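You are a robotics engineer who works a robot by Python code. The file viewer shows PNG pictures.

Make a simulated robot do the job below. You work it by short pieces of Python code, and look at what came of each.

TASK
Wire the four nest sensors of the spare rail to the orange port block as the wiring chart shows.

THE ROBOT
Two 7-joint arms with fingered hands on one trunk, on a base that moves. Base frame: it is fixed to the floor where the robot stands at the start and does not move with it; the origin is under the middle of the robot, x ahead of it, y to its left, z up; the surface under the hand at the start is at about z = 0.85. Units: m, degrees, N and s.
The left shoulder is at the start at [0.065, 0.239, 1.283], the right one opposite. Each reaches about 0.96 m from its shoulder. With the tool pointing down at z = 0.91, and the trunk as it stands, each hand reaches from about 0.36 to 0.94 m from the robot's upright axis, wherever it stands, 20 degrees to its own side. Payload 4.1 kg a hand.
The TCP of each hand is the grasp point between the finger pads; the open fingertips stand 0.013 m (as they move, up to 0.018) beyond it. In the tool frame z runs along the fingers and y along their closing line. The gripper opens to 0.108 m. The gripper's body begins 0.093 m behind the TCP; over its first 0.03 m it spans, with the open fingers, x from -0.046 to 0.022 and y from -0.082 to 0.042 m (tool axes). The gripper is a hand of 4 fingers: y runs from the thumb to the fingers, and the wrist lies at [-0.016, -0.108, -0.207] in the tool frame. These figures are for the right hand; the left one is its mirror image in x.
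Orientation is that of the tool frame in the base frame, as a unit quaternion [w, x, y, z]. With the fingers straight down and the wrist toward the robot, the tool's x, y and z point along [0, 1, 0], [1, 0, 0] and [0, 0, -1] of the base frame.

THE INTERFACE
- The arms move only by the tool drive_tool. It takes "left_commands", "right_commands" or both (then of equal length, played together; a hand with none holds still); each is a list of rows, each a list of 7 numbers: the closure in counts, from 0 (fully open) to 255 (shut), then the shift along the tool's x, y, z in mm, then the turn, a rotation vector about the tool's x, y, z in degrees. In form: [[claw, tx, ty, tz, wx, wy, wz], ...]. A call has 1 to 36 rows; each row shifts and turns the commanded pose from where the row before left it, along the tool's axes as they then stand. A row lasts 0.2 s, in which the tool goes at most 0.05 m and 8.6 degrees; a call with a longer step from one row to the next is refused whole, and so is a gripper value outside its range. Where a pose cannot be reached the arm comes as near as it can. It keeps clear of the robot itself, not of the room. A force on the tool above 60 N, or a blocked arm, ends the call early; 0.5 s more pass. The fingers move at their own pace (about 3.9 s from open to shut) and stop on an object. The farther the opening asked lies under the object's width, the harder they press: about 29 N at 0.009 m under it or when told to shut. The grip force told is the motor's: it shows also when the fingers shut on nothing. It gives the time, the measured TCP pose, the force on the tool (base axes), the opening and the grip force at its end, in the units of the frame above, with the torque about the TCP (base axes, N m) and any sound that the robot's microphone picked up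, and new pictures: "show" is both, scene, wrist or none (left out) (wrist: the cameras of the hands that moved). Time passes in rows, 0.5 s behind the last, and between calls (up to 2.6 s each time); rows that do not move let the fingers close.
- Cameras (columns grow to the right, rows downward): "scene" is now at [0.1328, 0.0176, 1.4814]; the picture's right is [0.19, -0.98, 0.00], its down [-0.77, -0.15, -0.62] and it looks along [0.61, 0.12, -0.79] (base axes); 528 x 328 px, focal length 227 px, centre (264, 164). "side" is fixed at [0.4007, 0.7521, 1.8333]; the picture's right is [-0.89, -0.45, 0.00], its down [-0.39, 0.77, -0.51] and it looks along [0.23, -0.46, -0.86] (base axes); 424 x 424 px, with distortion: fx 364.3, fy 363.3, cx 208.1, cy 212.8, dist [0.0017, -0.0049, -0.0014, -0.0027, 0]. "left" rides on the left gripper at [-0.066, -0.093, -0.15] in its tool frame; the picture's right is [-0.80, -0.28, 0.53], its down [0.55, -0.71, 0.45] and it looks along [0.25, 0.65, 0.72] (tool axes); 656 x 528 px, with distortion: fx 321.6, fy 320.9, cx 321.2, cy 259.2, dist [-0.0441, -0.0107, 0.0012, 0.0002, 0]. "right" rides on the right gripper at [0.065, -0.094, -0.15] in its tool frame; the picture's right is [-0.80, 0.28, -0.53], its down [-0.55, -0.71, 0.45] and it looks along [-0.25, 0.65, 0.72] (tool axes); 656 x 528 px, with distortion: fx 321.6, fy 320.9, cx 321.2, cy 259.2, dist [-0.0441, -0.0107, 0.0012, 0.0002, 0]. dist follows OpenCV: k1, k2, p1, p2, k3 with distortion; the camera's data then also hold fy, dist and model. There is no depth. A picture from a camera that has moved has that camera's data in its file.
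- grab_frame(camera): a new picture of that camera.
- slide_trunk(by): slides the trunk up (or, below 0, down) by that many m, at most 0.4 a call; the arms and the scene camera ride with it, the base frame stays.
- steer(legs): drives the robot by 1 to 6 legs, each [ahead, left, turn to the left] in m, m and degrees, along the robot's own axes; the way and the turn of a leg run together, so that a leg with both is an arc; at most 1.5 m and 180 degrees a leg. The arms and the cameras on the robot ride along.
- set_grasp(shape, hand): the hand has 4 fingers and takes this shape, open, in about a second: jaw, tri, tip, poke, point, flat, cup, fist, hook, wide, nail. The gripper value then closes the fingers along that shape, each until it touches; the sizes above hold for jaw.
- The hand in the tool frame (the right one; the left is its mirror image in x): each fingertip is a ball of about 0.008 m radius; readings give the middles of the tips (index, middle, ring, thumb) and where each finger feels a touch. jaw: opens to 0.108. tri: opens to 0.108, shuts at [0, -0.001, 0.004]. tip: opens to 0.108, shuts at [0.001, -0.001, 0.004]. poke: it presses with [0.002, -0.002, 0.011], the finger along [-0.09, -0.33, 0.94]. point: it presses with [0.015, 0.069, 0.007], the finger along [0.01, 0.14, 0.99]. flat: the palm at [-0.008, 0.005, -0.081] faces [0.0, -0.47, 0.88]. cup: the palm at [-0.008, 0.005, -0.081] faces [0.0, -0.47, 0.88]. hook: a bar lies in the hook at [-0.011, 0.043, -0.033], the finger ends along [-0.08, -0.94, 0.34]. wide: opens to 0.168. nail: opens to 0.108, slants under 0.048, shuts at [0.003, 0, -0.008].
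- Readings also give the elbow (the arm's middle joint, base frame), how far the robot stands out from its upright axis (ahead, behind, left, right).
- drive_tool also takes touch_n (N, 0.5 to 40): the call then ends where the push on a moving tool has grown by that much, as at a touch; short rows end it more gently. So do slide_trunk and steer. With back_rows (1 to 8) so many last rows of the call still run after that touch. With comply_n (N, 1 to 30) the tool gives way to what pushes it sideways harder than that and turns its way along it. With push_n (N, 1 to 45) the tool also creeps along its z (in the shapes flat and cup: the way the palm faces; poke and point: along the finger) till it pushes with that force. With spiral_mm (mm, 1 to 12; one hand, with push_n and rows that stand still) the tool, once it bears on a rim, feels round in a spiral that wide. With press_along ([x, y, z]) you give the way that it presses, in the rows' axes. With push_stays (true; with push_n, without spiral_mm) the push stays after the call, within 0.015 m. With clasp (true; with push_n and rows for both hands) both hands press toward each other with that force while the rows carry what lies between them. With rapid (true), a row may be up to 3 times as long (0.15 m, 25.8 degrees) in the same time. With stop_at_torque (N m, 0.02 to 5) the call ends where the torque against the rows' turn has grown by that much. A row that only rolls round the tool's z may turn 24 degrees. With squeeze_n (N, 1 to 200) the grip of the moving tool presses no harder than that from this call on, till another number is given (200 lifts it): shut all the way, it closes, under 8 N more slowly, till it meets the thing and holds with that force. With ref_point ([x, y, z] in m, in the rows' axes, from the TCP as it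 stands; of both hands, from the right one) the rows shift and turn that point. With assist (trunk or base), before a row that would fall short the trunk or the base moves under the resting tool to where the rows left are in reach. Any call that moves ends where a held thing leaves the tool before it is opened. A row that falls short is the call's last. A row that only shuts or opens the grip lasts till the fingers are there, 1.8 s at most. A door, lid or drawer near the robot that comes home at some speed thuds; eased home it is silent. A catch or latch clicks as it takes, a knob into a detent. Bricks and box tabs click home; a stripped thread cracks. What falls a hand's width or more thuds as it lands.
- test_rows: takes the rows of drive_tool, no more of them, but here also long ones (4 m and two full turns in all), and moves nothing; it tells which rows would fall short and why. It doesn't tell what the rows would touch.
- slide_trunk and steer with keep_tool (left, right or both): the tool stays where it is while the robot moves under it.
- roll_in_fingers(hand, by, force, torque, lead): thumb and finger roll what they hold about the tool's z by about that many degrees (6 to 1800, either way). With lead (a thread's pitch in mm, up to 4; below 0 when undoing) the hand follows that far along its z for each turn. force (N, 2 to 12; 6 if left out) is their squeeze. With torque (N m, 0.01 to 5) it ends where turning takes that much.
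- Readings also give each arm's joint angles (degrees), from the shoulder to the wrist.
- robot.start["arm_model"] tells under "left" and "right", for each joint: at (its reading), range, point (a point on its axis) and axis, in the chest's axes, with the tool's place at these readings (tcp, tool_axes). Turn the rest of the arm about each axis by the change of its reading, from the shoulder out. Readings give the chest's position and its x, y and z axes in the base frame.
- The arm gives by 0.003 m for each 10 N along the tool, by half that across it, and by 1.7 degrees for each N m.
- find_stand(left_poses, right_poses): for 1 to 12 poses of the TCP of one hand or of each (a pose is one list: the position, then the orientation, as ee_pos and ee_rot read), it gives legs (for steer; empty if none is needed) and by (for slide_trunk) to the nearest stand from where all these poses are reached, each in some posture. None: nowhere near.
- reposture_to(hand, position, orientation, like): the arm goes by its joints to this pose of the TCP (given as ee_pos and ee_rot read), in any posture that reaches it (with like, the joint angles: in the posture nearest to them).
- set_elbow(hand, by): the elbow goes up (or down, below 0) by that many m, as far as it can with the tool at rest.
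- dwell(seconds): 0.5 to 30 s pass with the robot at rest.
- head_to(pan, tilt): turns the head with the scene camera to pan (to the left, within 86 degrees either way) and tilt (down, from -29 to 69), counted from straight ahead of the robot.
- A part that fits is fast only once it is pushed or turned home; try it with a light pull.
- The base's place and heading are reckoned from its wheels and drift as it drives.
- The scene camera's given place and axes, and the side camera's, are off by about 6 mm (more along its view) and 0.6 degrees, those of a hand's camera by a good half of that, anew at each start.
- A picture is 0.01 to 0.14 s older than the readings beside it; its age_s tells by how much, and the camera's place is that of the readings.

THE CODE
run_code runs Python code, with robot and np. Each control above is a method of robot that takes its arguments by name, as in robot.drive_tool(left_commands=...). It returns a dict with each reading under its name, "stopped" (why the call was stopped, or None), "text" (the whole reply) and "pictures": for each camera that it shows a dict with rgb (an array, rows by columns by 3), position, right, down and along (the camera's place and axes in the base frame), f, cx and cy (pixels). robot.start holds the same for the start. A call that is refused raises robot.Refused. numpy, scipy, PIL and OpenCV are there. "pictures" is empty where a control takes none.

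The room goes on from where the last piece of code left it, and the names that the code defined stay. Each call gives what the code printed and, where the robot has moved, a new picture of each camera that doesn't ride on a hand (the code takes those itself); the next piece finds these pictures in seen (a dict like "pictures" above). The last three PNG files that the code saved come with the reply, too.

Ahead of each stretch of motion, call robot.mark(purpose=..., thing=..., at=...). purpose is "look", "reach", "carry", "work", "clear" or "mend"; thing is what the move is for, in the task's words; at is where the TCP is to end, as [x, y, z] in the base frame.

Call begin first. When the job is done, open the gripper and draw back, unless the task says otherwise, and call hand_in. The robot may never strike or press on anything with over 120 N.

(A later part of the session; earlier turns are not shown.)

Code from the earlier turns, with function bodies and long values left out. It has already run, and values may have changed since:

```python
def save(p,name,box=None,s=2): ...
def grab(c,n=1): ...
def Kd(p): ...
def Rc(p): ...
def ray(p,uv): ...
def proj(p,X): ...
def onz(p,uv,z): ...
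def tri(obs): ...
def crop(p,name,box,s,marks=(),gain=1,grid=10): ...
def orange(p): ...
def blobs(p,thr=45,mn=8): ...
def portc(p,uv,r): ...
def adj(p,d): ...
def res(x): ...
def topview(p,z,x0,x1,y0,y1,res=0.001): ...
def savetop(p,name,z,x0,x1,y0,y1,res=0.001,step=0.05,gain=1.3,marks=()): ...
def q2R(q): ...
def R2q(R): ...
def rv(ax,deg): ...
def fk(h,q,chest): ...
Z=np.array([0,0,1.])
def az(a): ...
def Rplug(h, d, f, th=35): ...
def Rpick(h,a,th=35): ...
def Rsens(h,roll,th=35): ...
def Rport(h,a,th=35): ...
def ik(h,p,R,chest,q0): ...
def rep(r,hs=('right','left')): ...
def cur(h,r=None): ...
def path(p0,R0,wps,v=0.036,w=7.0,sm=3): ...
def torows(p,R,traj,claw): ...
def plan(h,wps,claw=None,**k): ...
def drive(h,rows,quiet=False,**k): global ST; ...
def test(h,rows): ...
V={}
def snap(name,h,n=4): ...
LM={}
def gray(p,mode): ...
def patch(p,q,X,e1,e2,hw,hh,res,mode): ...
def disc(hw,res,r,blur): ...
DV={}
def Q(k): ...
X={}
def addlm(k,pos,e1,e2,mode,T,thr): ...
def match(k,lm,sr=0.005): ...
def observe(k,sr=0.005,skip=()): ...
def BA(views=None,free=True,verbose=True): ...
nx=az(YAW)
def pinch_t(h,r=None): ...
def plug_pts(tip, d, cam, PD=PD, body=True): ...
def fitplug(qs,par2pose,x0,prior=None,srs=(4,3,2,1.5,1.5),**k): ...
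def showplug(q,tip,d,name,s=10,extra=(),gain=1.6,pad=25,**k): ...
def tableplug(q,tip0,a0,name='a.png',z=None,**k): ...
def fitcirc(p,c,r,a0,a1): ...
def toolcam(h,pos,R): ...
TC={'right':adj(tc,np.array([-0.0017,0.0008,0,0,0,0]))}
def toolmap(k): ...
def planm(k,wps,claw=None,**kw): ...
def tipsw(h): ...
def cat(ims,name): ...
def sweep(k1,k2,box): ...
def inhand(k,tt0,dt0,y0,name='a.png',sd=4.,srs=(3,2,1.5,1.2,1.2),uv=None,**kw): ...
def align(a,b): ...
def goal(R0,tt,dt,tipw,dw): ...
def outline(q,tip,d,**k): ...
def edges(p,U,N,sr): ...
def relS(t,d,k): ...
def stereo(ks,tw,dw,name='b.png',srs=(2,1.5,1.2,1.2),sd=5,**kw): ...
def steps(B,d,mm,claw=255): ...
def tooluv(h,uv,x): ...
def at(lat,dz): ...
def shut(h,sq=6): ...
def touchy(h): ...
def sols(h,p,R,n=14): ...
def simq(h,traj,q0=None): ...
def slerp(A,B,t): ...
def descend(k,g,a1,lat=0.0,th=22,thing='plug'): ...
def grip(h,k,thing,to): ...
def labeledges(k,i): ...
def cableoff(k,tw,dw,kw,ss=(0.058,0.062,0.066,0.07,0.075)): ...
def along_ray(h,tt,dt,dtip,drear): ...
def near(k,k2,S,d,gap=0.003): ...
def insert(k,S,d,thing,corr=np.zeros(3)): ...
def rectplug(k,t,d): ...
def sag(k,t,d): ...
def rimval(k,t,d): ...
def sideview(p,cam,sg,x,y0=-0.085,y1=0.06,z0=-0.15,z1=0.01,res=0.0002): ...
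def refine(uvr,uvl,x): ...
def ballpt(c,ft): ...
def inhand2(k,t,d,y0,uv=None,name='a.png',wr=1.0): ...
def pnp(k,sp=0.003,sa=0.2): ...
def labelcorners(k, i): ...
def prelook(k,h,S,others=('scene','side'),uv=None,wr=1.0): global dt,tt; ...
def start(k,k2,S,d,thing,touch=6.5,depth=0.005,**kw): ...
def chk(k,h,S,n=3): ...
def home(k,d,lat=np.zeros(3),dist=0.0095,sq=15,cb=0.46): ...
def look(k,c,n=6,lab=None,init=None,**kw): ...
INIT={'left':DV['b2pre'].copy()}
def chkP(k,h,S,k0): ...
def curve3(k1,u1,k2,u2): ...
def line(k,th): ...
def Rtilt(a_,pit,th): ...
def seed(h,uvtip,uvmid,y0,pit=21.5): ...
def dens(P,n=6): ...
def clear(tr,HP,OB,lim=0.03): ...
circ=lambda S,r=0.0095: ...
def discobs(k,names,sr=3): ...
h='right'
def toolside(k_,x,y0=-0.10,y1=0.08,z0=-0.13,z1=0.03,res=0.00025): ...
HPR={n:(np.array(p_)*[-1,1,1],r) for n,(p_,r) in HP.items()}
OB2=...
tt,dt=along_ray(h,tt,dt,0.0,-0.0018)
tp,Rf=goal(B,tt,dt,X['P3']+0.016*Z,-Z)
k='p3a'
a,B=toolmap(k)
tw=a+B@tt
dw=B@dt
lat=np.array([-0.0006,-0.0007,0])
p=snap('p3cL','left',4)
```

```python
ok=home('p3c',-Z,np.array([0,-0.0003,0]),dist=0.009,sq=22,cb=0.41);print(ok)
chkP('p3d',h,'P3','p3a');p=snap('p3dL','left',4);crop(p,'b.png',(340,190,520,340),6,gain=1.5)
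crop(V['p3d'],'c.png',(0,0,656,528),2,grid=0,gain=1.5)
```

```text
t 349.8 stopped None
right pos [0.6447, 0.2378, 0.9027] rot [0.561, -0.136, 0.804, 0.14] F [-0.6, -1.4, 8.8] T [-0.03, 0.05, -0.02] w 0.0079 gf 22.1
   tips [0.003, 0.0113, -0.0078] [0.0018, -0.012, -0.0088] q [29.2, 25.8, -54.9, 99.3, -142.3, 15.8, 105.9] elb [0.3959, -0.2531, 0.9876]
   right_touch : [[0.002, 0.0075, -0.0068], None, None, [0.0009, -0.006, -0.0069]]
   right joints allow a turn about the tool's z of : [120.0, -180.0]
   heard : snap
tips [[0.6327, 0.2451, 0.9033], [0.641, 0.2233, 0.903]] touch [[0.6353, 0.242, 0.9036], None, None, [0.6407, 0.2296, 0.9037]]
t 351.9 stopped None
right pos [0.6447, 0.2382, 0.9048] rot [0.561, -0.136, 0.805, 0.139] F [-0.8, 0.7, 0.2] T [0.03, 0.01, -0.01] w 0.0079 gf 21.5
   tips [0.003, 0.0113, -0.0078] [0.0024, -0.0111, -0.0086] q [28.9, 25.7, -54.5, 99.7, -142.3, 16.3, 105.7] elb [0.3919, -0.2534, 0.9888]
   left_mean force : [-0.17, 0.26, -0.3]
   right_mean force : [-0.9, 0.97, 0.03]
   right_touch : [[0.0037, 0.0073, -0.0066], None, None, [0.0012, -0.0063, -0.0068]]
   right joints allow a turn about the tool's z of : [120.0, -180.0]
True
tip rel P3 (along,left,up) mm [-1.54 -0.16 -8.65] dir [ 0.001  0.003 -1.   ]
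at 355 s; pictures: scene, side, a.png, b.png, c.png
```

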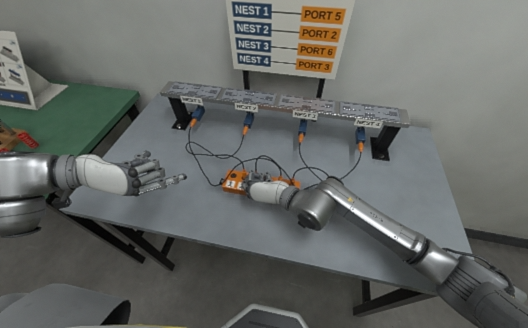

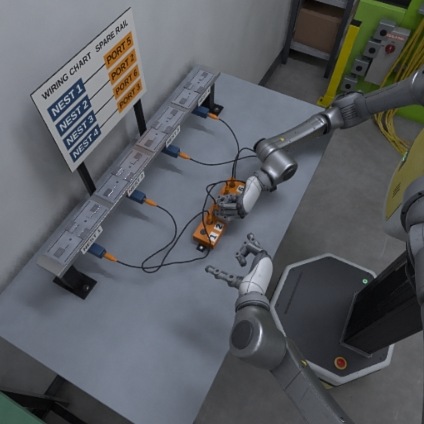

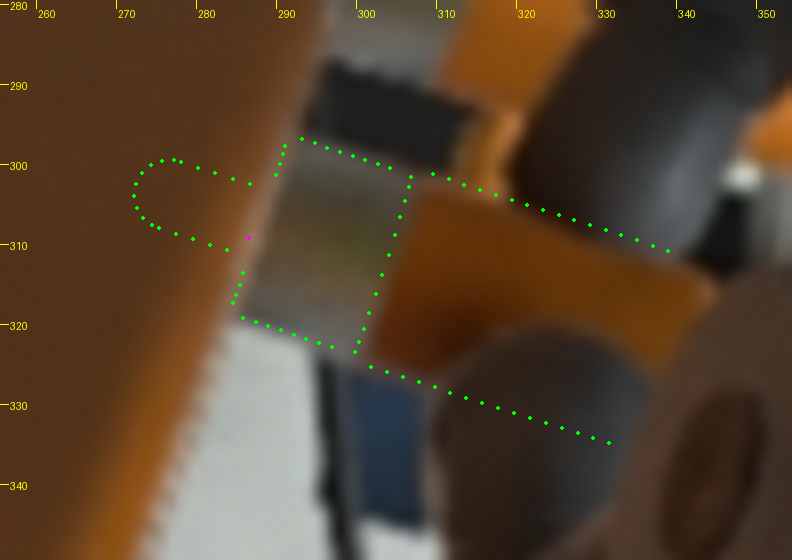

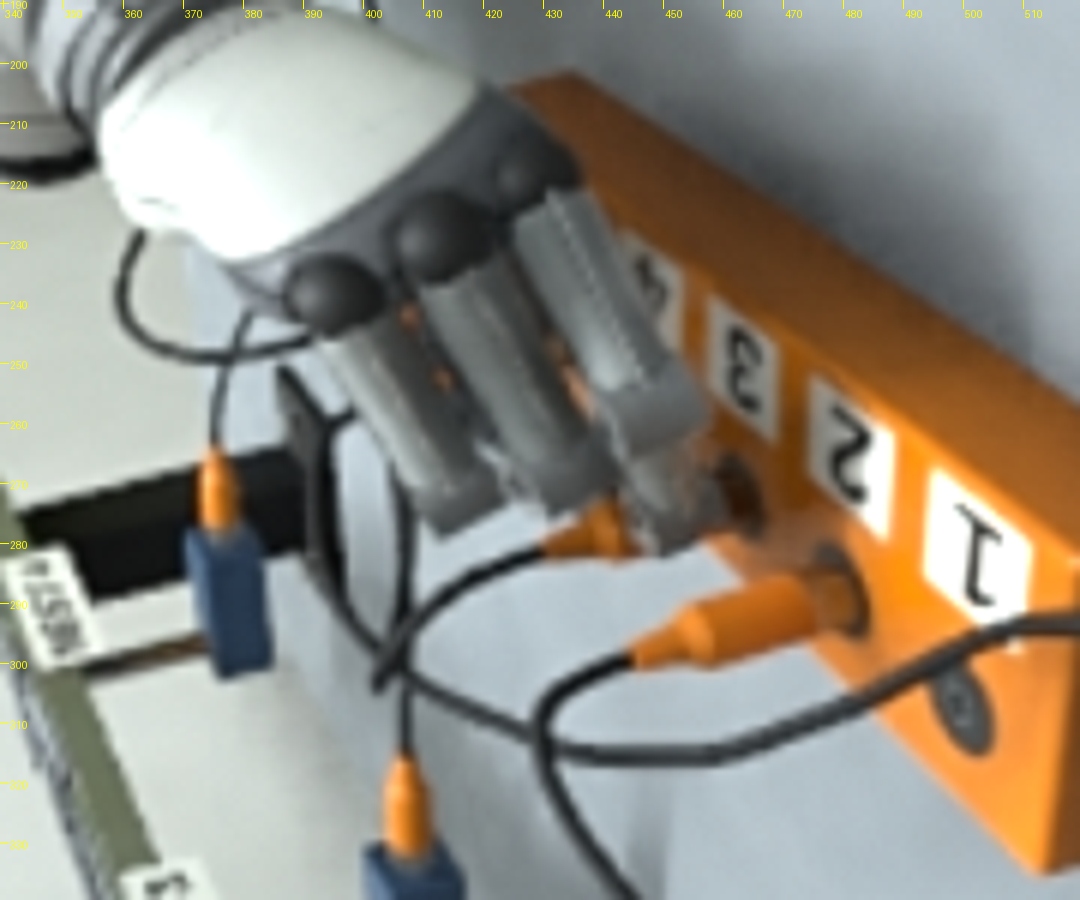

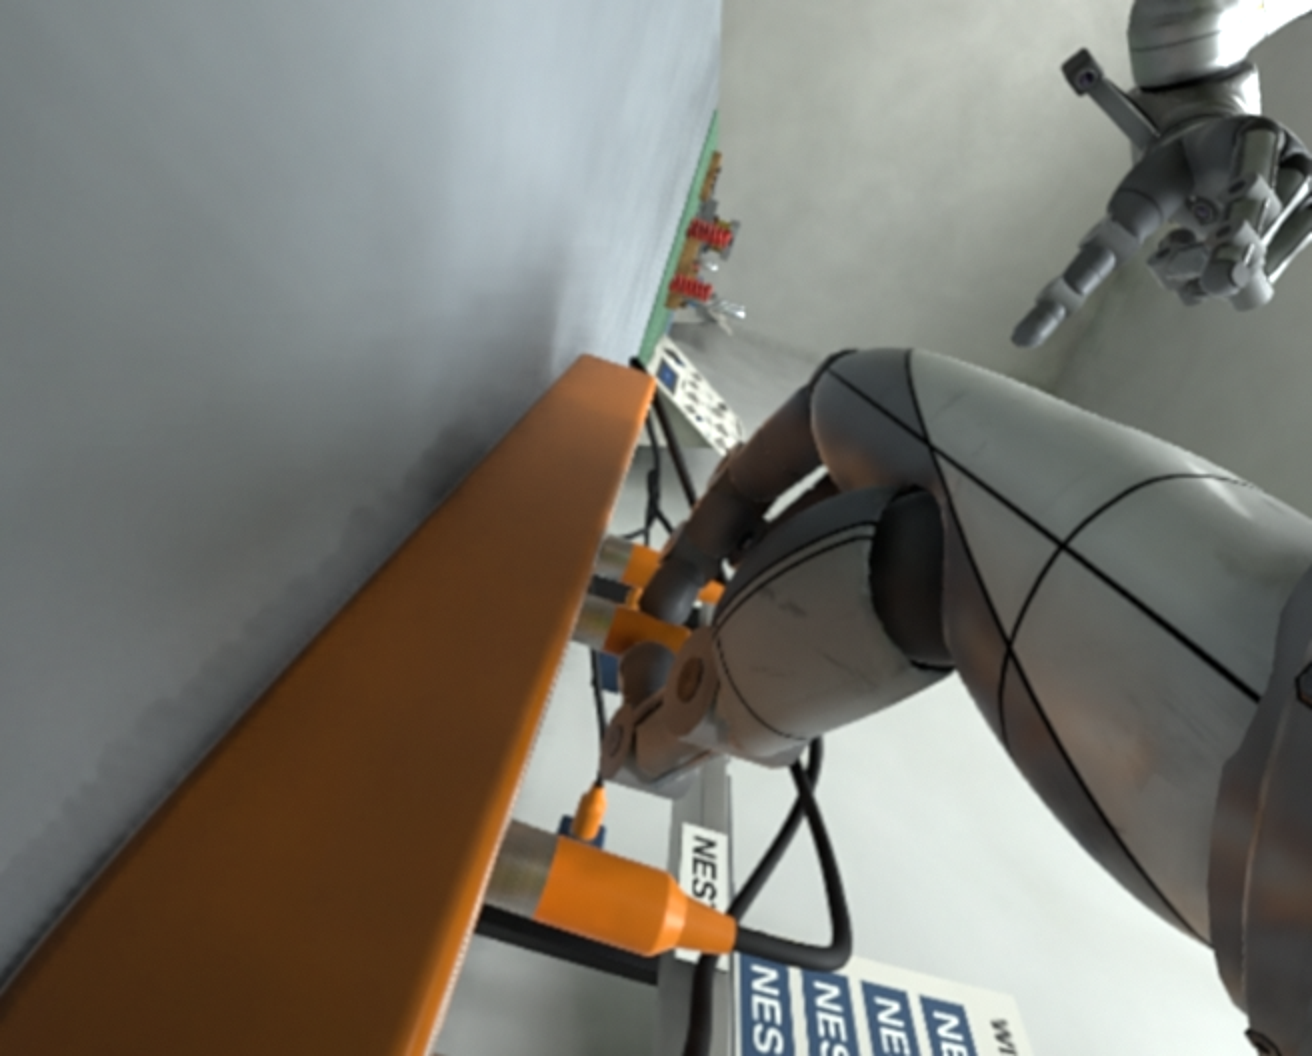

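```python
a,B=cur(h);drive(h,steps(B,Z,[0.8,0.5,0,0,0]));chkP('p3e',h,'P3','p3a')
a,B=cur(h);a=a-0.0012*Z;f=az(22)
wps=[(a-0.04*f+0.010*Z,B,0.010),(a-0.09*f+0.05*Z,B,0.022),(np.array([0.50,0.0,1.07]),B)]
tr=path(a,B,wps,v=0.035);rows=torows(a,B,tr,203)
for r_ in rows[9:]: r_[0]=0
clear(tr,HPR,OB2,0.04);test(h,rows);simq(h,tr)
```

```text
t 358.2 stopped None
right pos [0.6452, 0.2381, 0.9053] rot [0.561, -0.136, 0.805, 0.139] F [-1.0, 0.8, -7.8] T [0.02, -0.04, 0.01] w 0.0079 gf 22.1
   tips [0.003, 0.0113, -0.0078] [0.0024, -0.0111, -0.0086] q [28.9, 25.7, -54.4, 99.8, -142.2, 16.4, 105.6] elb [0.3924, -0.2535, 0.9866]
   left_mean force : [0.05, 0.02, -0.19]
   right_mean force : [-1.07, 0.9, -6.55]
   right_touch : [[0.0014, 0.007, -0.0078], None, None, [0.0013, -0.0054, -0.0058]]
   right joints allow a turn about the tool's z of : [120.0, -180.0]
tip rel P3 (along,left,up) mm [-0.97 -0.21 -8.05] dir [ 0.002  0.003 -1.   ]
thumbk A clear 0.021 at row 3 [0.627 0.19  0.911]
thenar A clear 0.024 at row 0 [0.605 0.183 0.922]
idxDIP P2 clear 0.023 at row 0 [0.611 0.26  0.906]
ringPIP P2 clear 0.028 at row 0 [0.61  0.259 0.947]
tip P2 clear 0.033 at row 0 [0.639 0.238 0.875]
17 rows: every row is in reach
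right fingertips at the last pose, as now bent (base frame): [[0.489, 0.006, 1.072], [0.45, -0.026, 1.101], [0.45, -0.03, 1.12], [0.497, -0.015, 1.072]]
   q [  10.   73.  -33.  144. -124.   13.  111.] elb,wr [[0.25, -0.49, 1.17], [0.37, -0.18, 1.15]] min elbow z 0.96
at 360 s; pictures: scene, side, a.png
```

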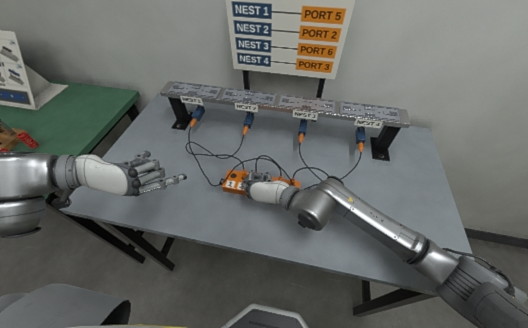

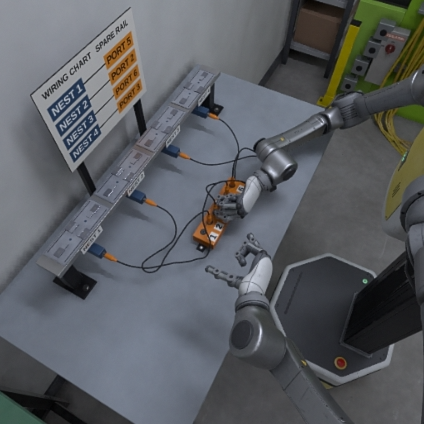

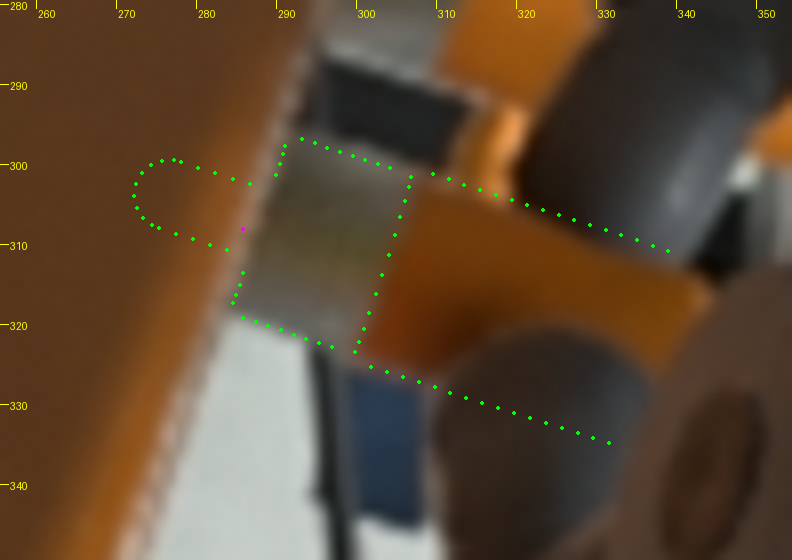

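```python
f=az(15)
wps=[(a-0.04*f+0.010*Z,B,0.010),(a-0.09*f+0.05*Z,B,0.022),(np.array([0.52,0.02,1.08]),B)]
tr=path(a,B,wps,v=0.035);rows=torows(a,B,tr,203)
for r_ in rows[9:]: r_[0]=0
clear(tr,HPR,OB2,0.04);t_=test(h,rows)
if t_.startswith('every'):
    robot.mark(purpose='clear',thing='plug in port 3',at=[0.52,0.02,1.08])
    drive(h,steps(B,-Z,[1.2])+[[203,0,0,0,0,0,0]]);drive(h,rows)
    LM['P3']['thr']=2
    p=look('finL','left');crop(p,'a.png',(300,130,656,528),3,grid=0,gain=1.3)
    p=look('finR','right');crop(p,'c.png',(0,0,656,528),2,grid=0,gain=1.4)
    look('finS','scene',6);look('finD','side',6)
    cat([crop(V['finS'],None,(165,0,415,230),4,gain=1.2,grid=0),crop(V['finD'],None,(40,60,290,290),4,gain=1.2,grid=0)],'b.png')
```

```text
thumbk A clear 0.024 at row 3 [0.627 0.193 0.911]
thenar A clear 0.024 at row 0 [0.605 0.183 0.922]
idxDIP P2 clear 0.023 at row 0 [0.611 0.26  0.906]
ringPIP P2 clear 0.028 at row 0 [0.61  0.259 0.947]
tip P2 clear 0.033 at row 0 [0.639 0.238 0.875]
17 rows: every row is in reach
right fingertips at the last pose, as now bent (base frame): [[0.509, 0.026, 1.082], [0.47, -0.006, 1.111], [0.47, -0.01, 1.13], [0.517, 0.006, 1.082]]
t 364.0 stopped None
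right pos [0.645, 0.2377, 0.9048] rot [0.561, -0.136, 0.805, 0.139] F [-0.3, 0.1, -0.5] T [0.02, 0.01, -0.02] w 0.0239 gf 0.1
   tips [0.0012, 0.0191, -0.0087] [-0.0003, -0.0206, -0.0093] q [29.1, 25.8, -54.6, 99.6, -142.0, 16.3, 105.6] elb [0.3944, -0.2511, 0.9913]
   right joints allow a turn about the tool's z of : [120.0, -180.0]
t 368.0 stopped None
right pos [0.5219, 0.0193, 1.0807] rot [0.56, -0.137, 0.805, 0.138] F [-0.7, -0.6, 0.2] T [-0.03, -0.04, -0.03] w 0.1053 gf 0.0
   tips [-0.0005, 0.0614, 0.0032] [-0.0067, -0.061, 0.0023] q [10.9, 64.8, -28.6, 142.1, -118.8, 22.3, 105.9] elb [0.2646, -0.4653, 1.1187]
   right joints allow a turn about the tool's z of : [120.0, -20.0]
finL [-3.   0.1  2.5] [-0.01 -0.11  0.04] ['N1', 'N2', 'N3', 'P4', 'N4', 'N5', 'N6', 'LA2', 'LB2', 'LA3', 'LB3'] rms 0.09
finL [-2.9  0.   2.5] [-0.01 -0.11  0.04] ['N1', 'N2', 'N3', 'P4', 'N4', 'N5', 'N6', 'LA2', 'LB2', 'LA3', 'LB3'] rms 0.09
finR [-0.1  0.5 -0.1] [-0.01 -0.08 -0.13] ['P1', 'N1', 'N2', 'N3', 'P4', 'N4', 'N5', 'N6', 'LA2', 'LB2', 'LA3', 'LB3'] rms 0.09
finR [-0.1  0.6 -0.1] [-0.01 -0.08 -0.13] ['P1', 'N1', 'N2', 'N3', 'P4', 'N4', 'N5', 'N6', 'LA2', 'LB2', 'LA3', 'LB3'] rms 0.09
at 377 s; pictures: scene, side, a.png, c.png, b.png
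```

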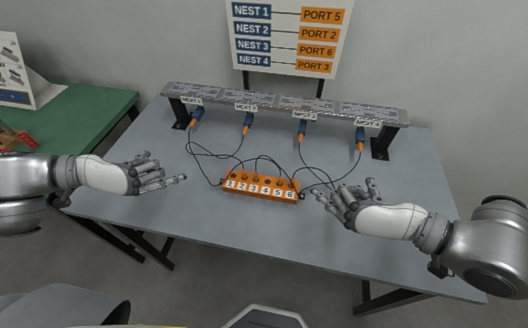

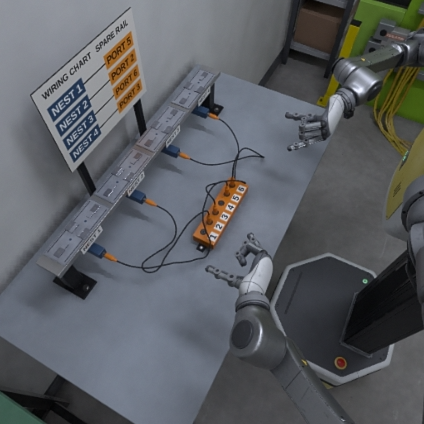

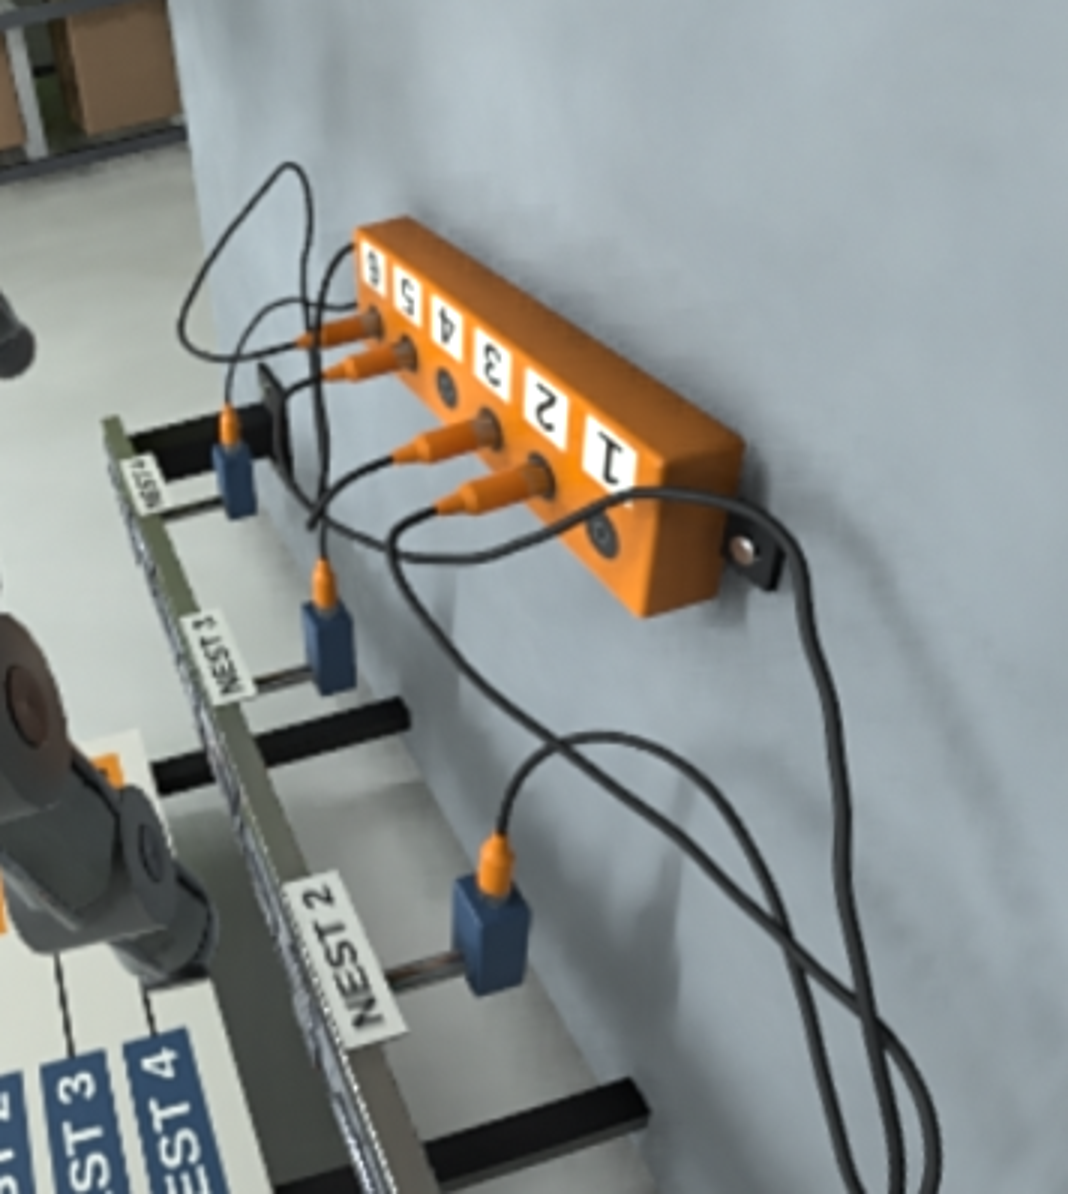

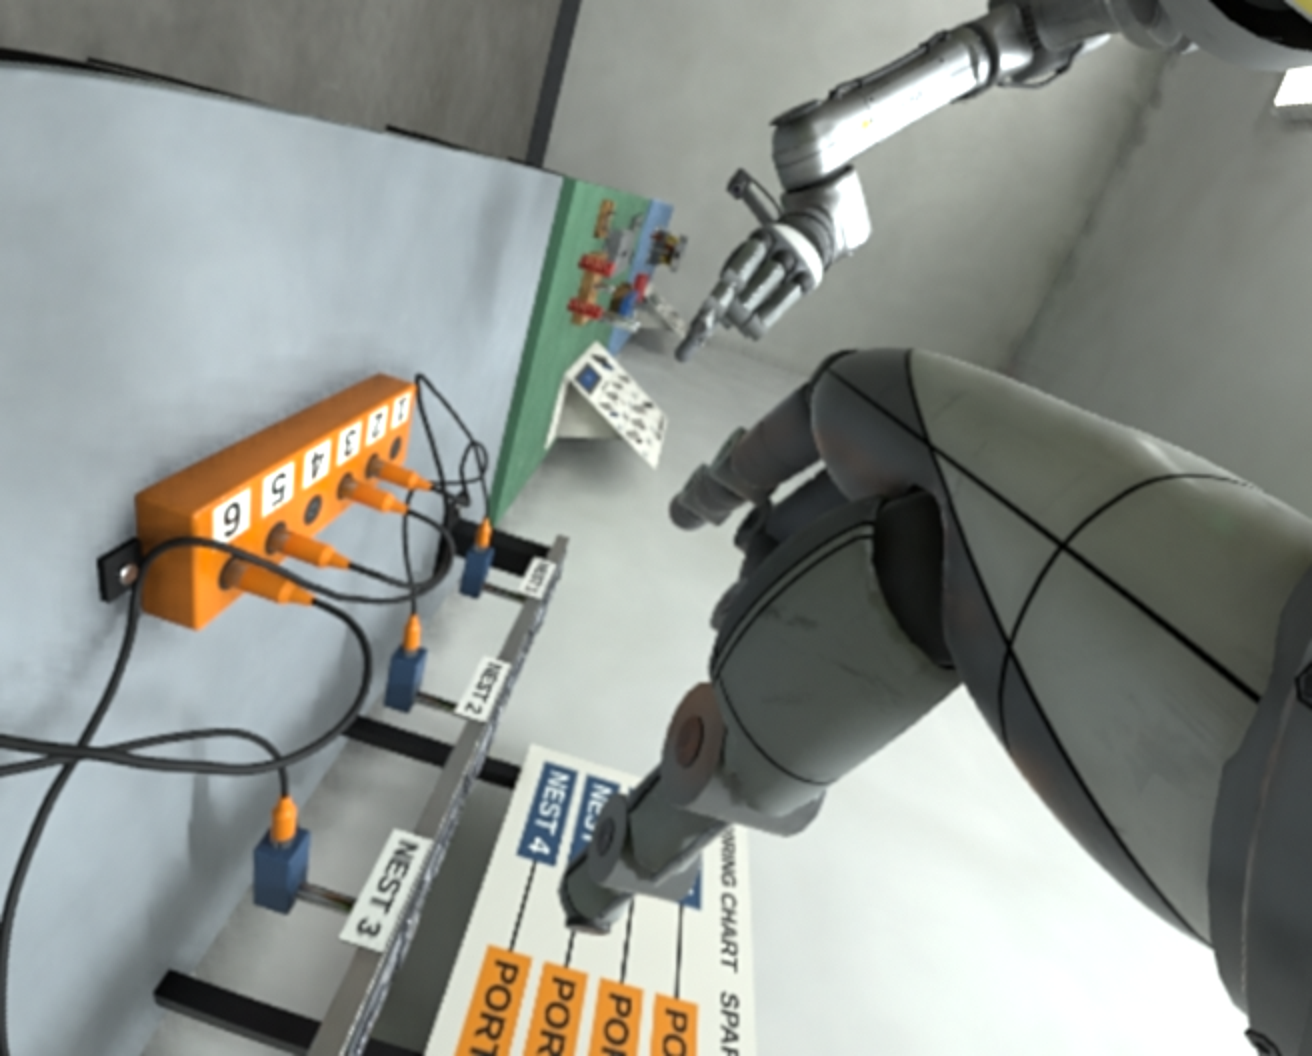

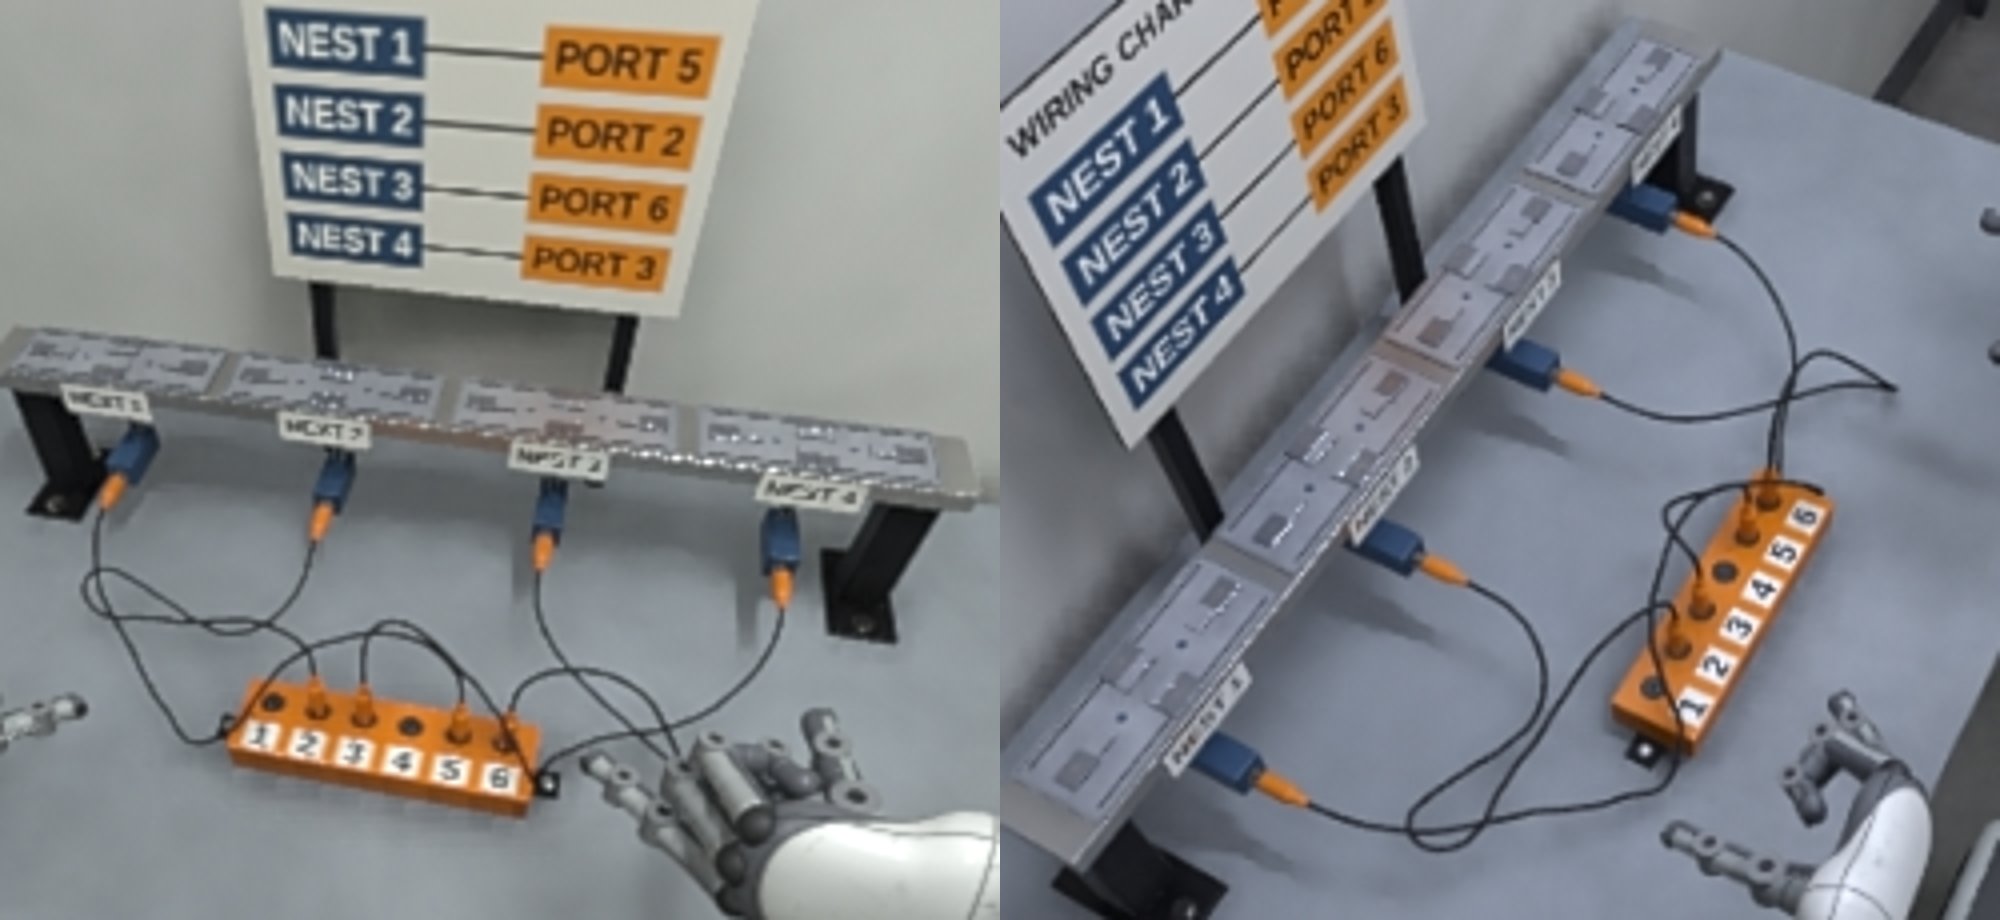

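```python
cat([showplug(Q('finD'),X[S_]+0.009*nx,nx,None,s=13,pad=6,gain=1.3,extra=[proj(Q('finD'),X[S_]-0.046*nx)]) for S_ in('S1','S2','S3','S4')],'a.png')
cat([showplug(Q(k_),X[S_]-0.009*Z,-Z,None,s=7,pad=5,gain=1.3,extra=[proj(Q(k_),X[S_]+0.046*Z)]) for S_,k_ in(('P2','finL'),('P3','finL'),('P5','finR'),('P6','finR'))],'b.png')
```

```text
at 377 s; pictures: a.png, b.png
```

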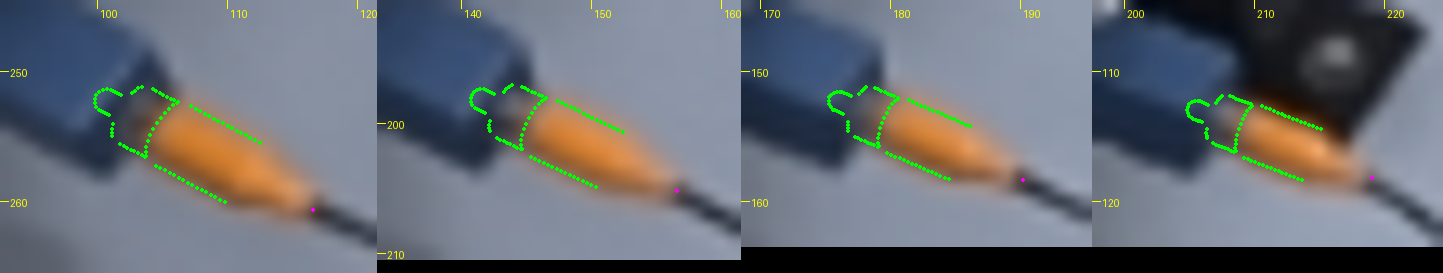

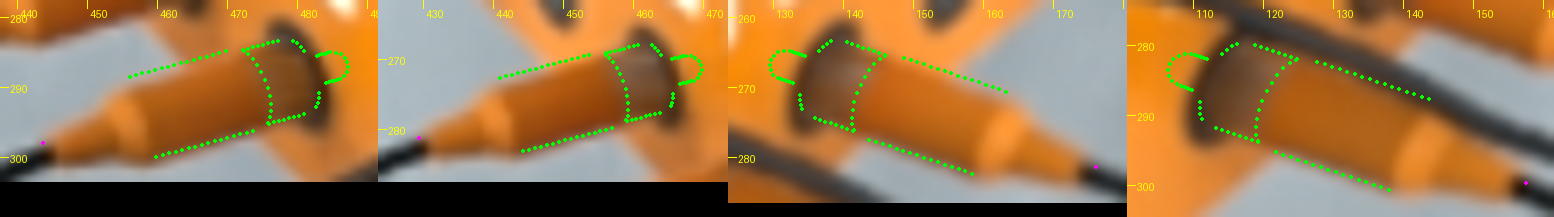

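Request:
hand_in()

```text
Handed in.
```

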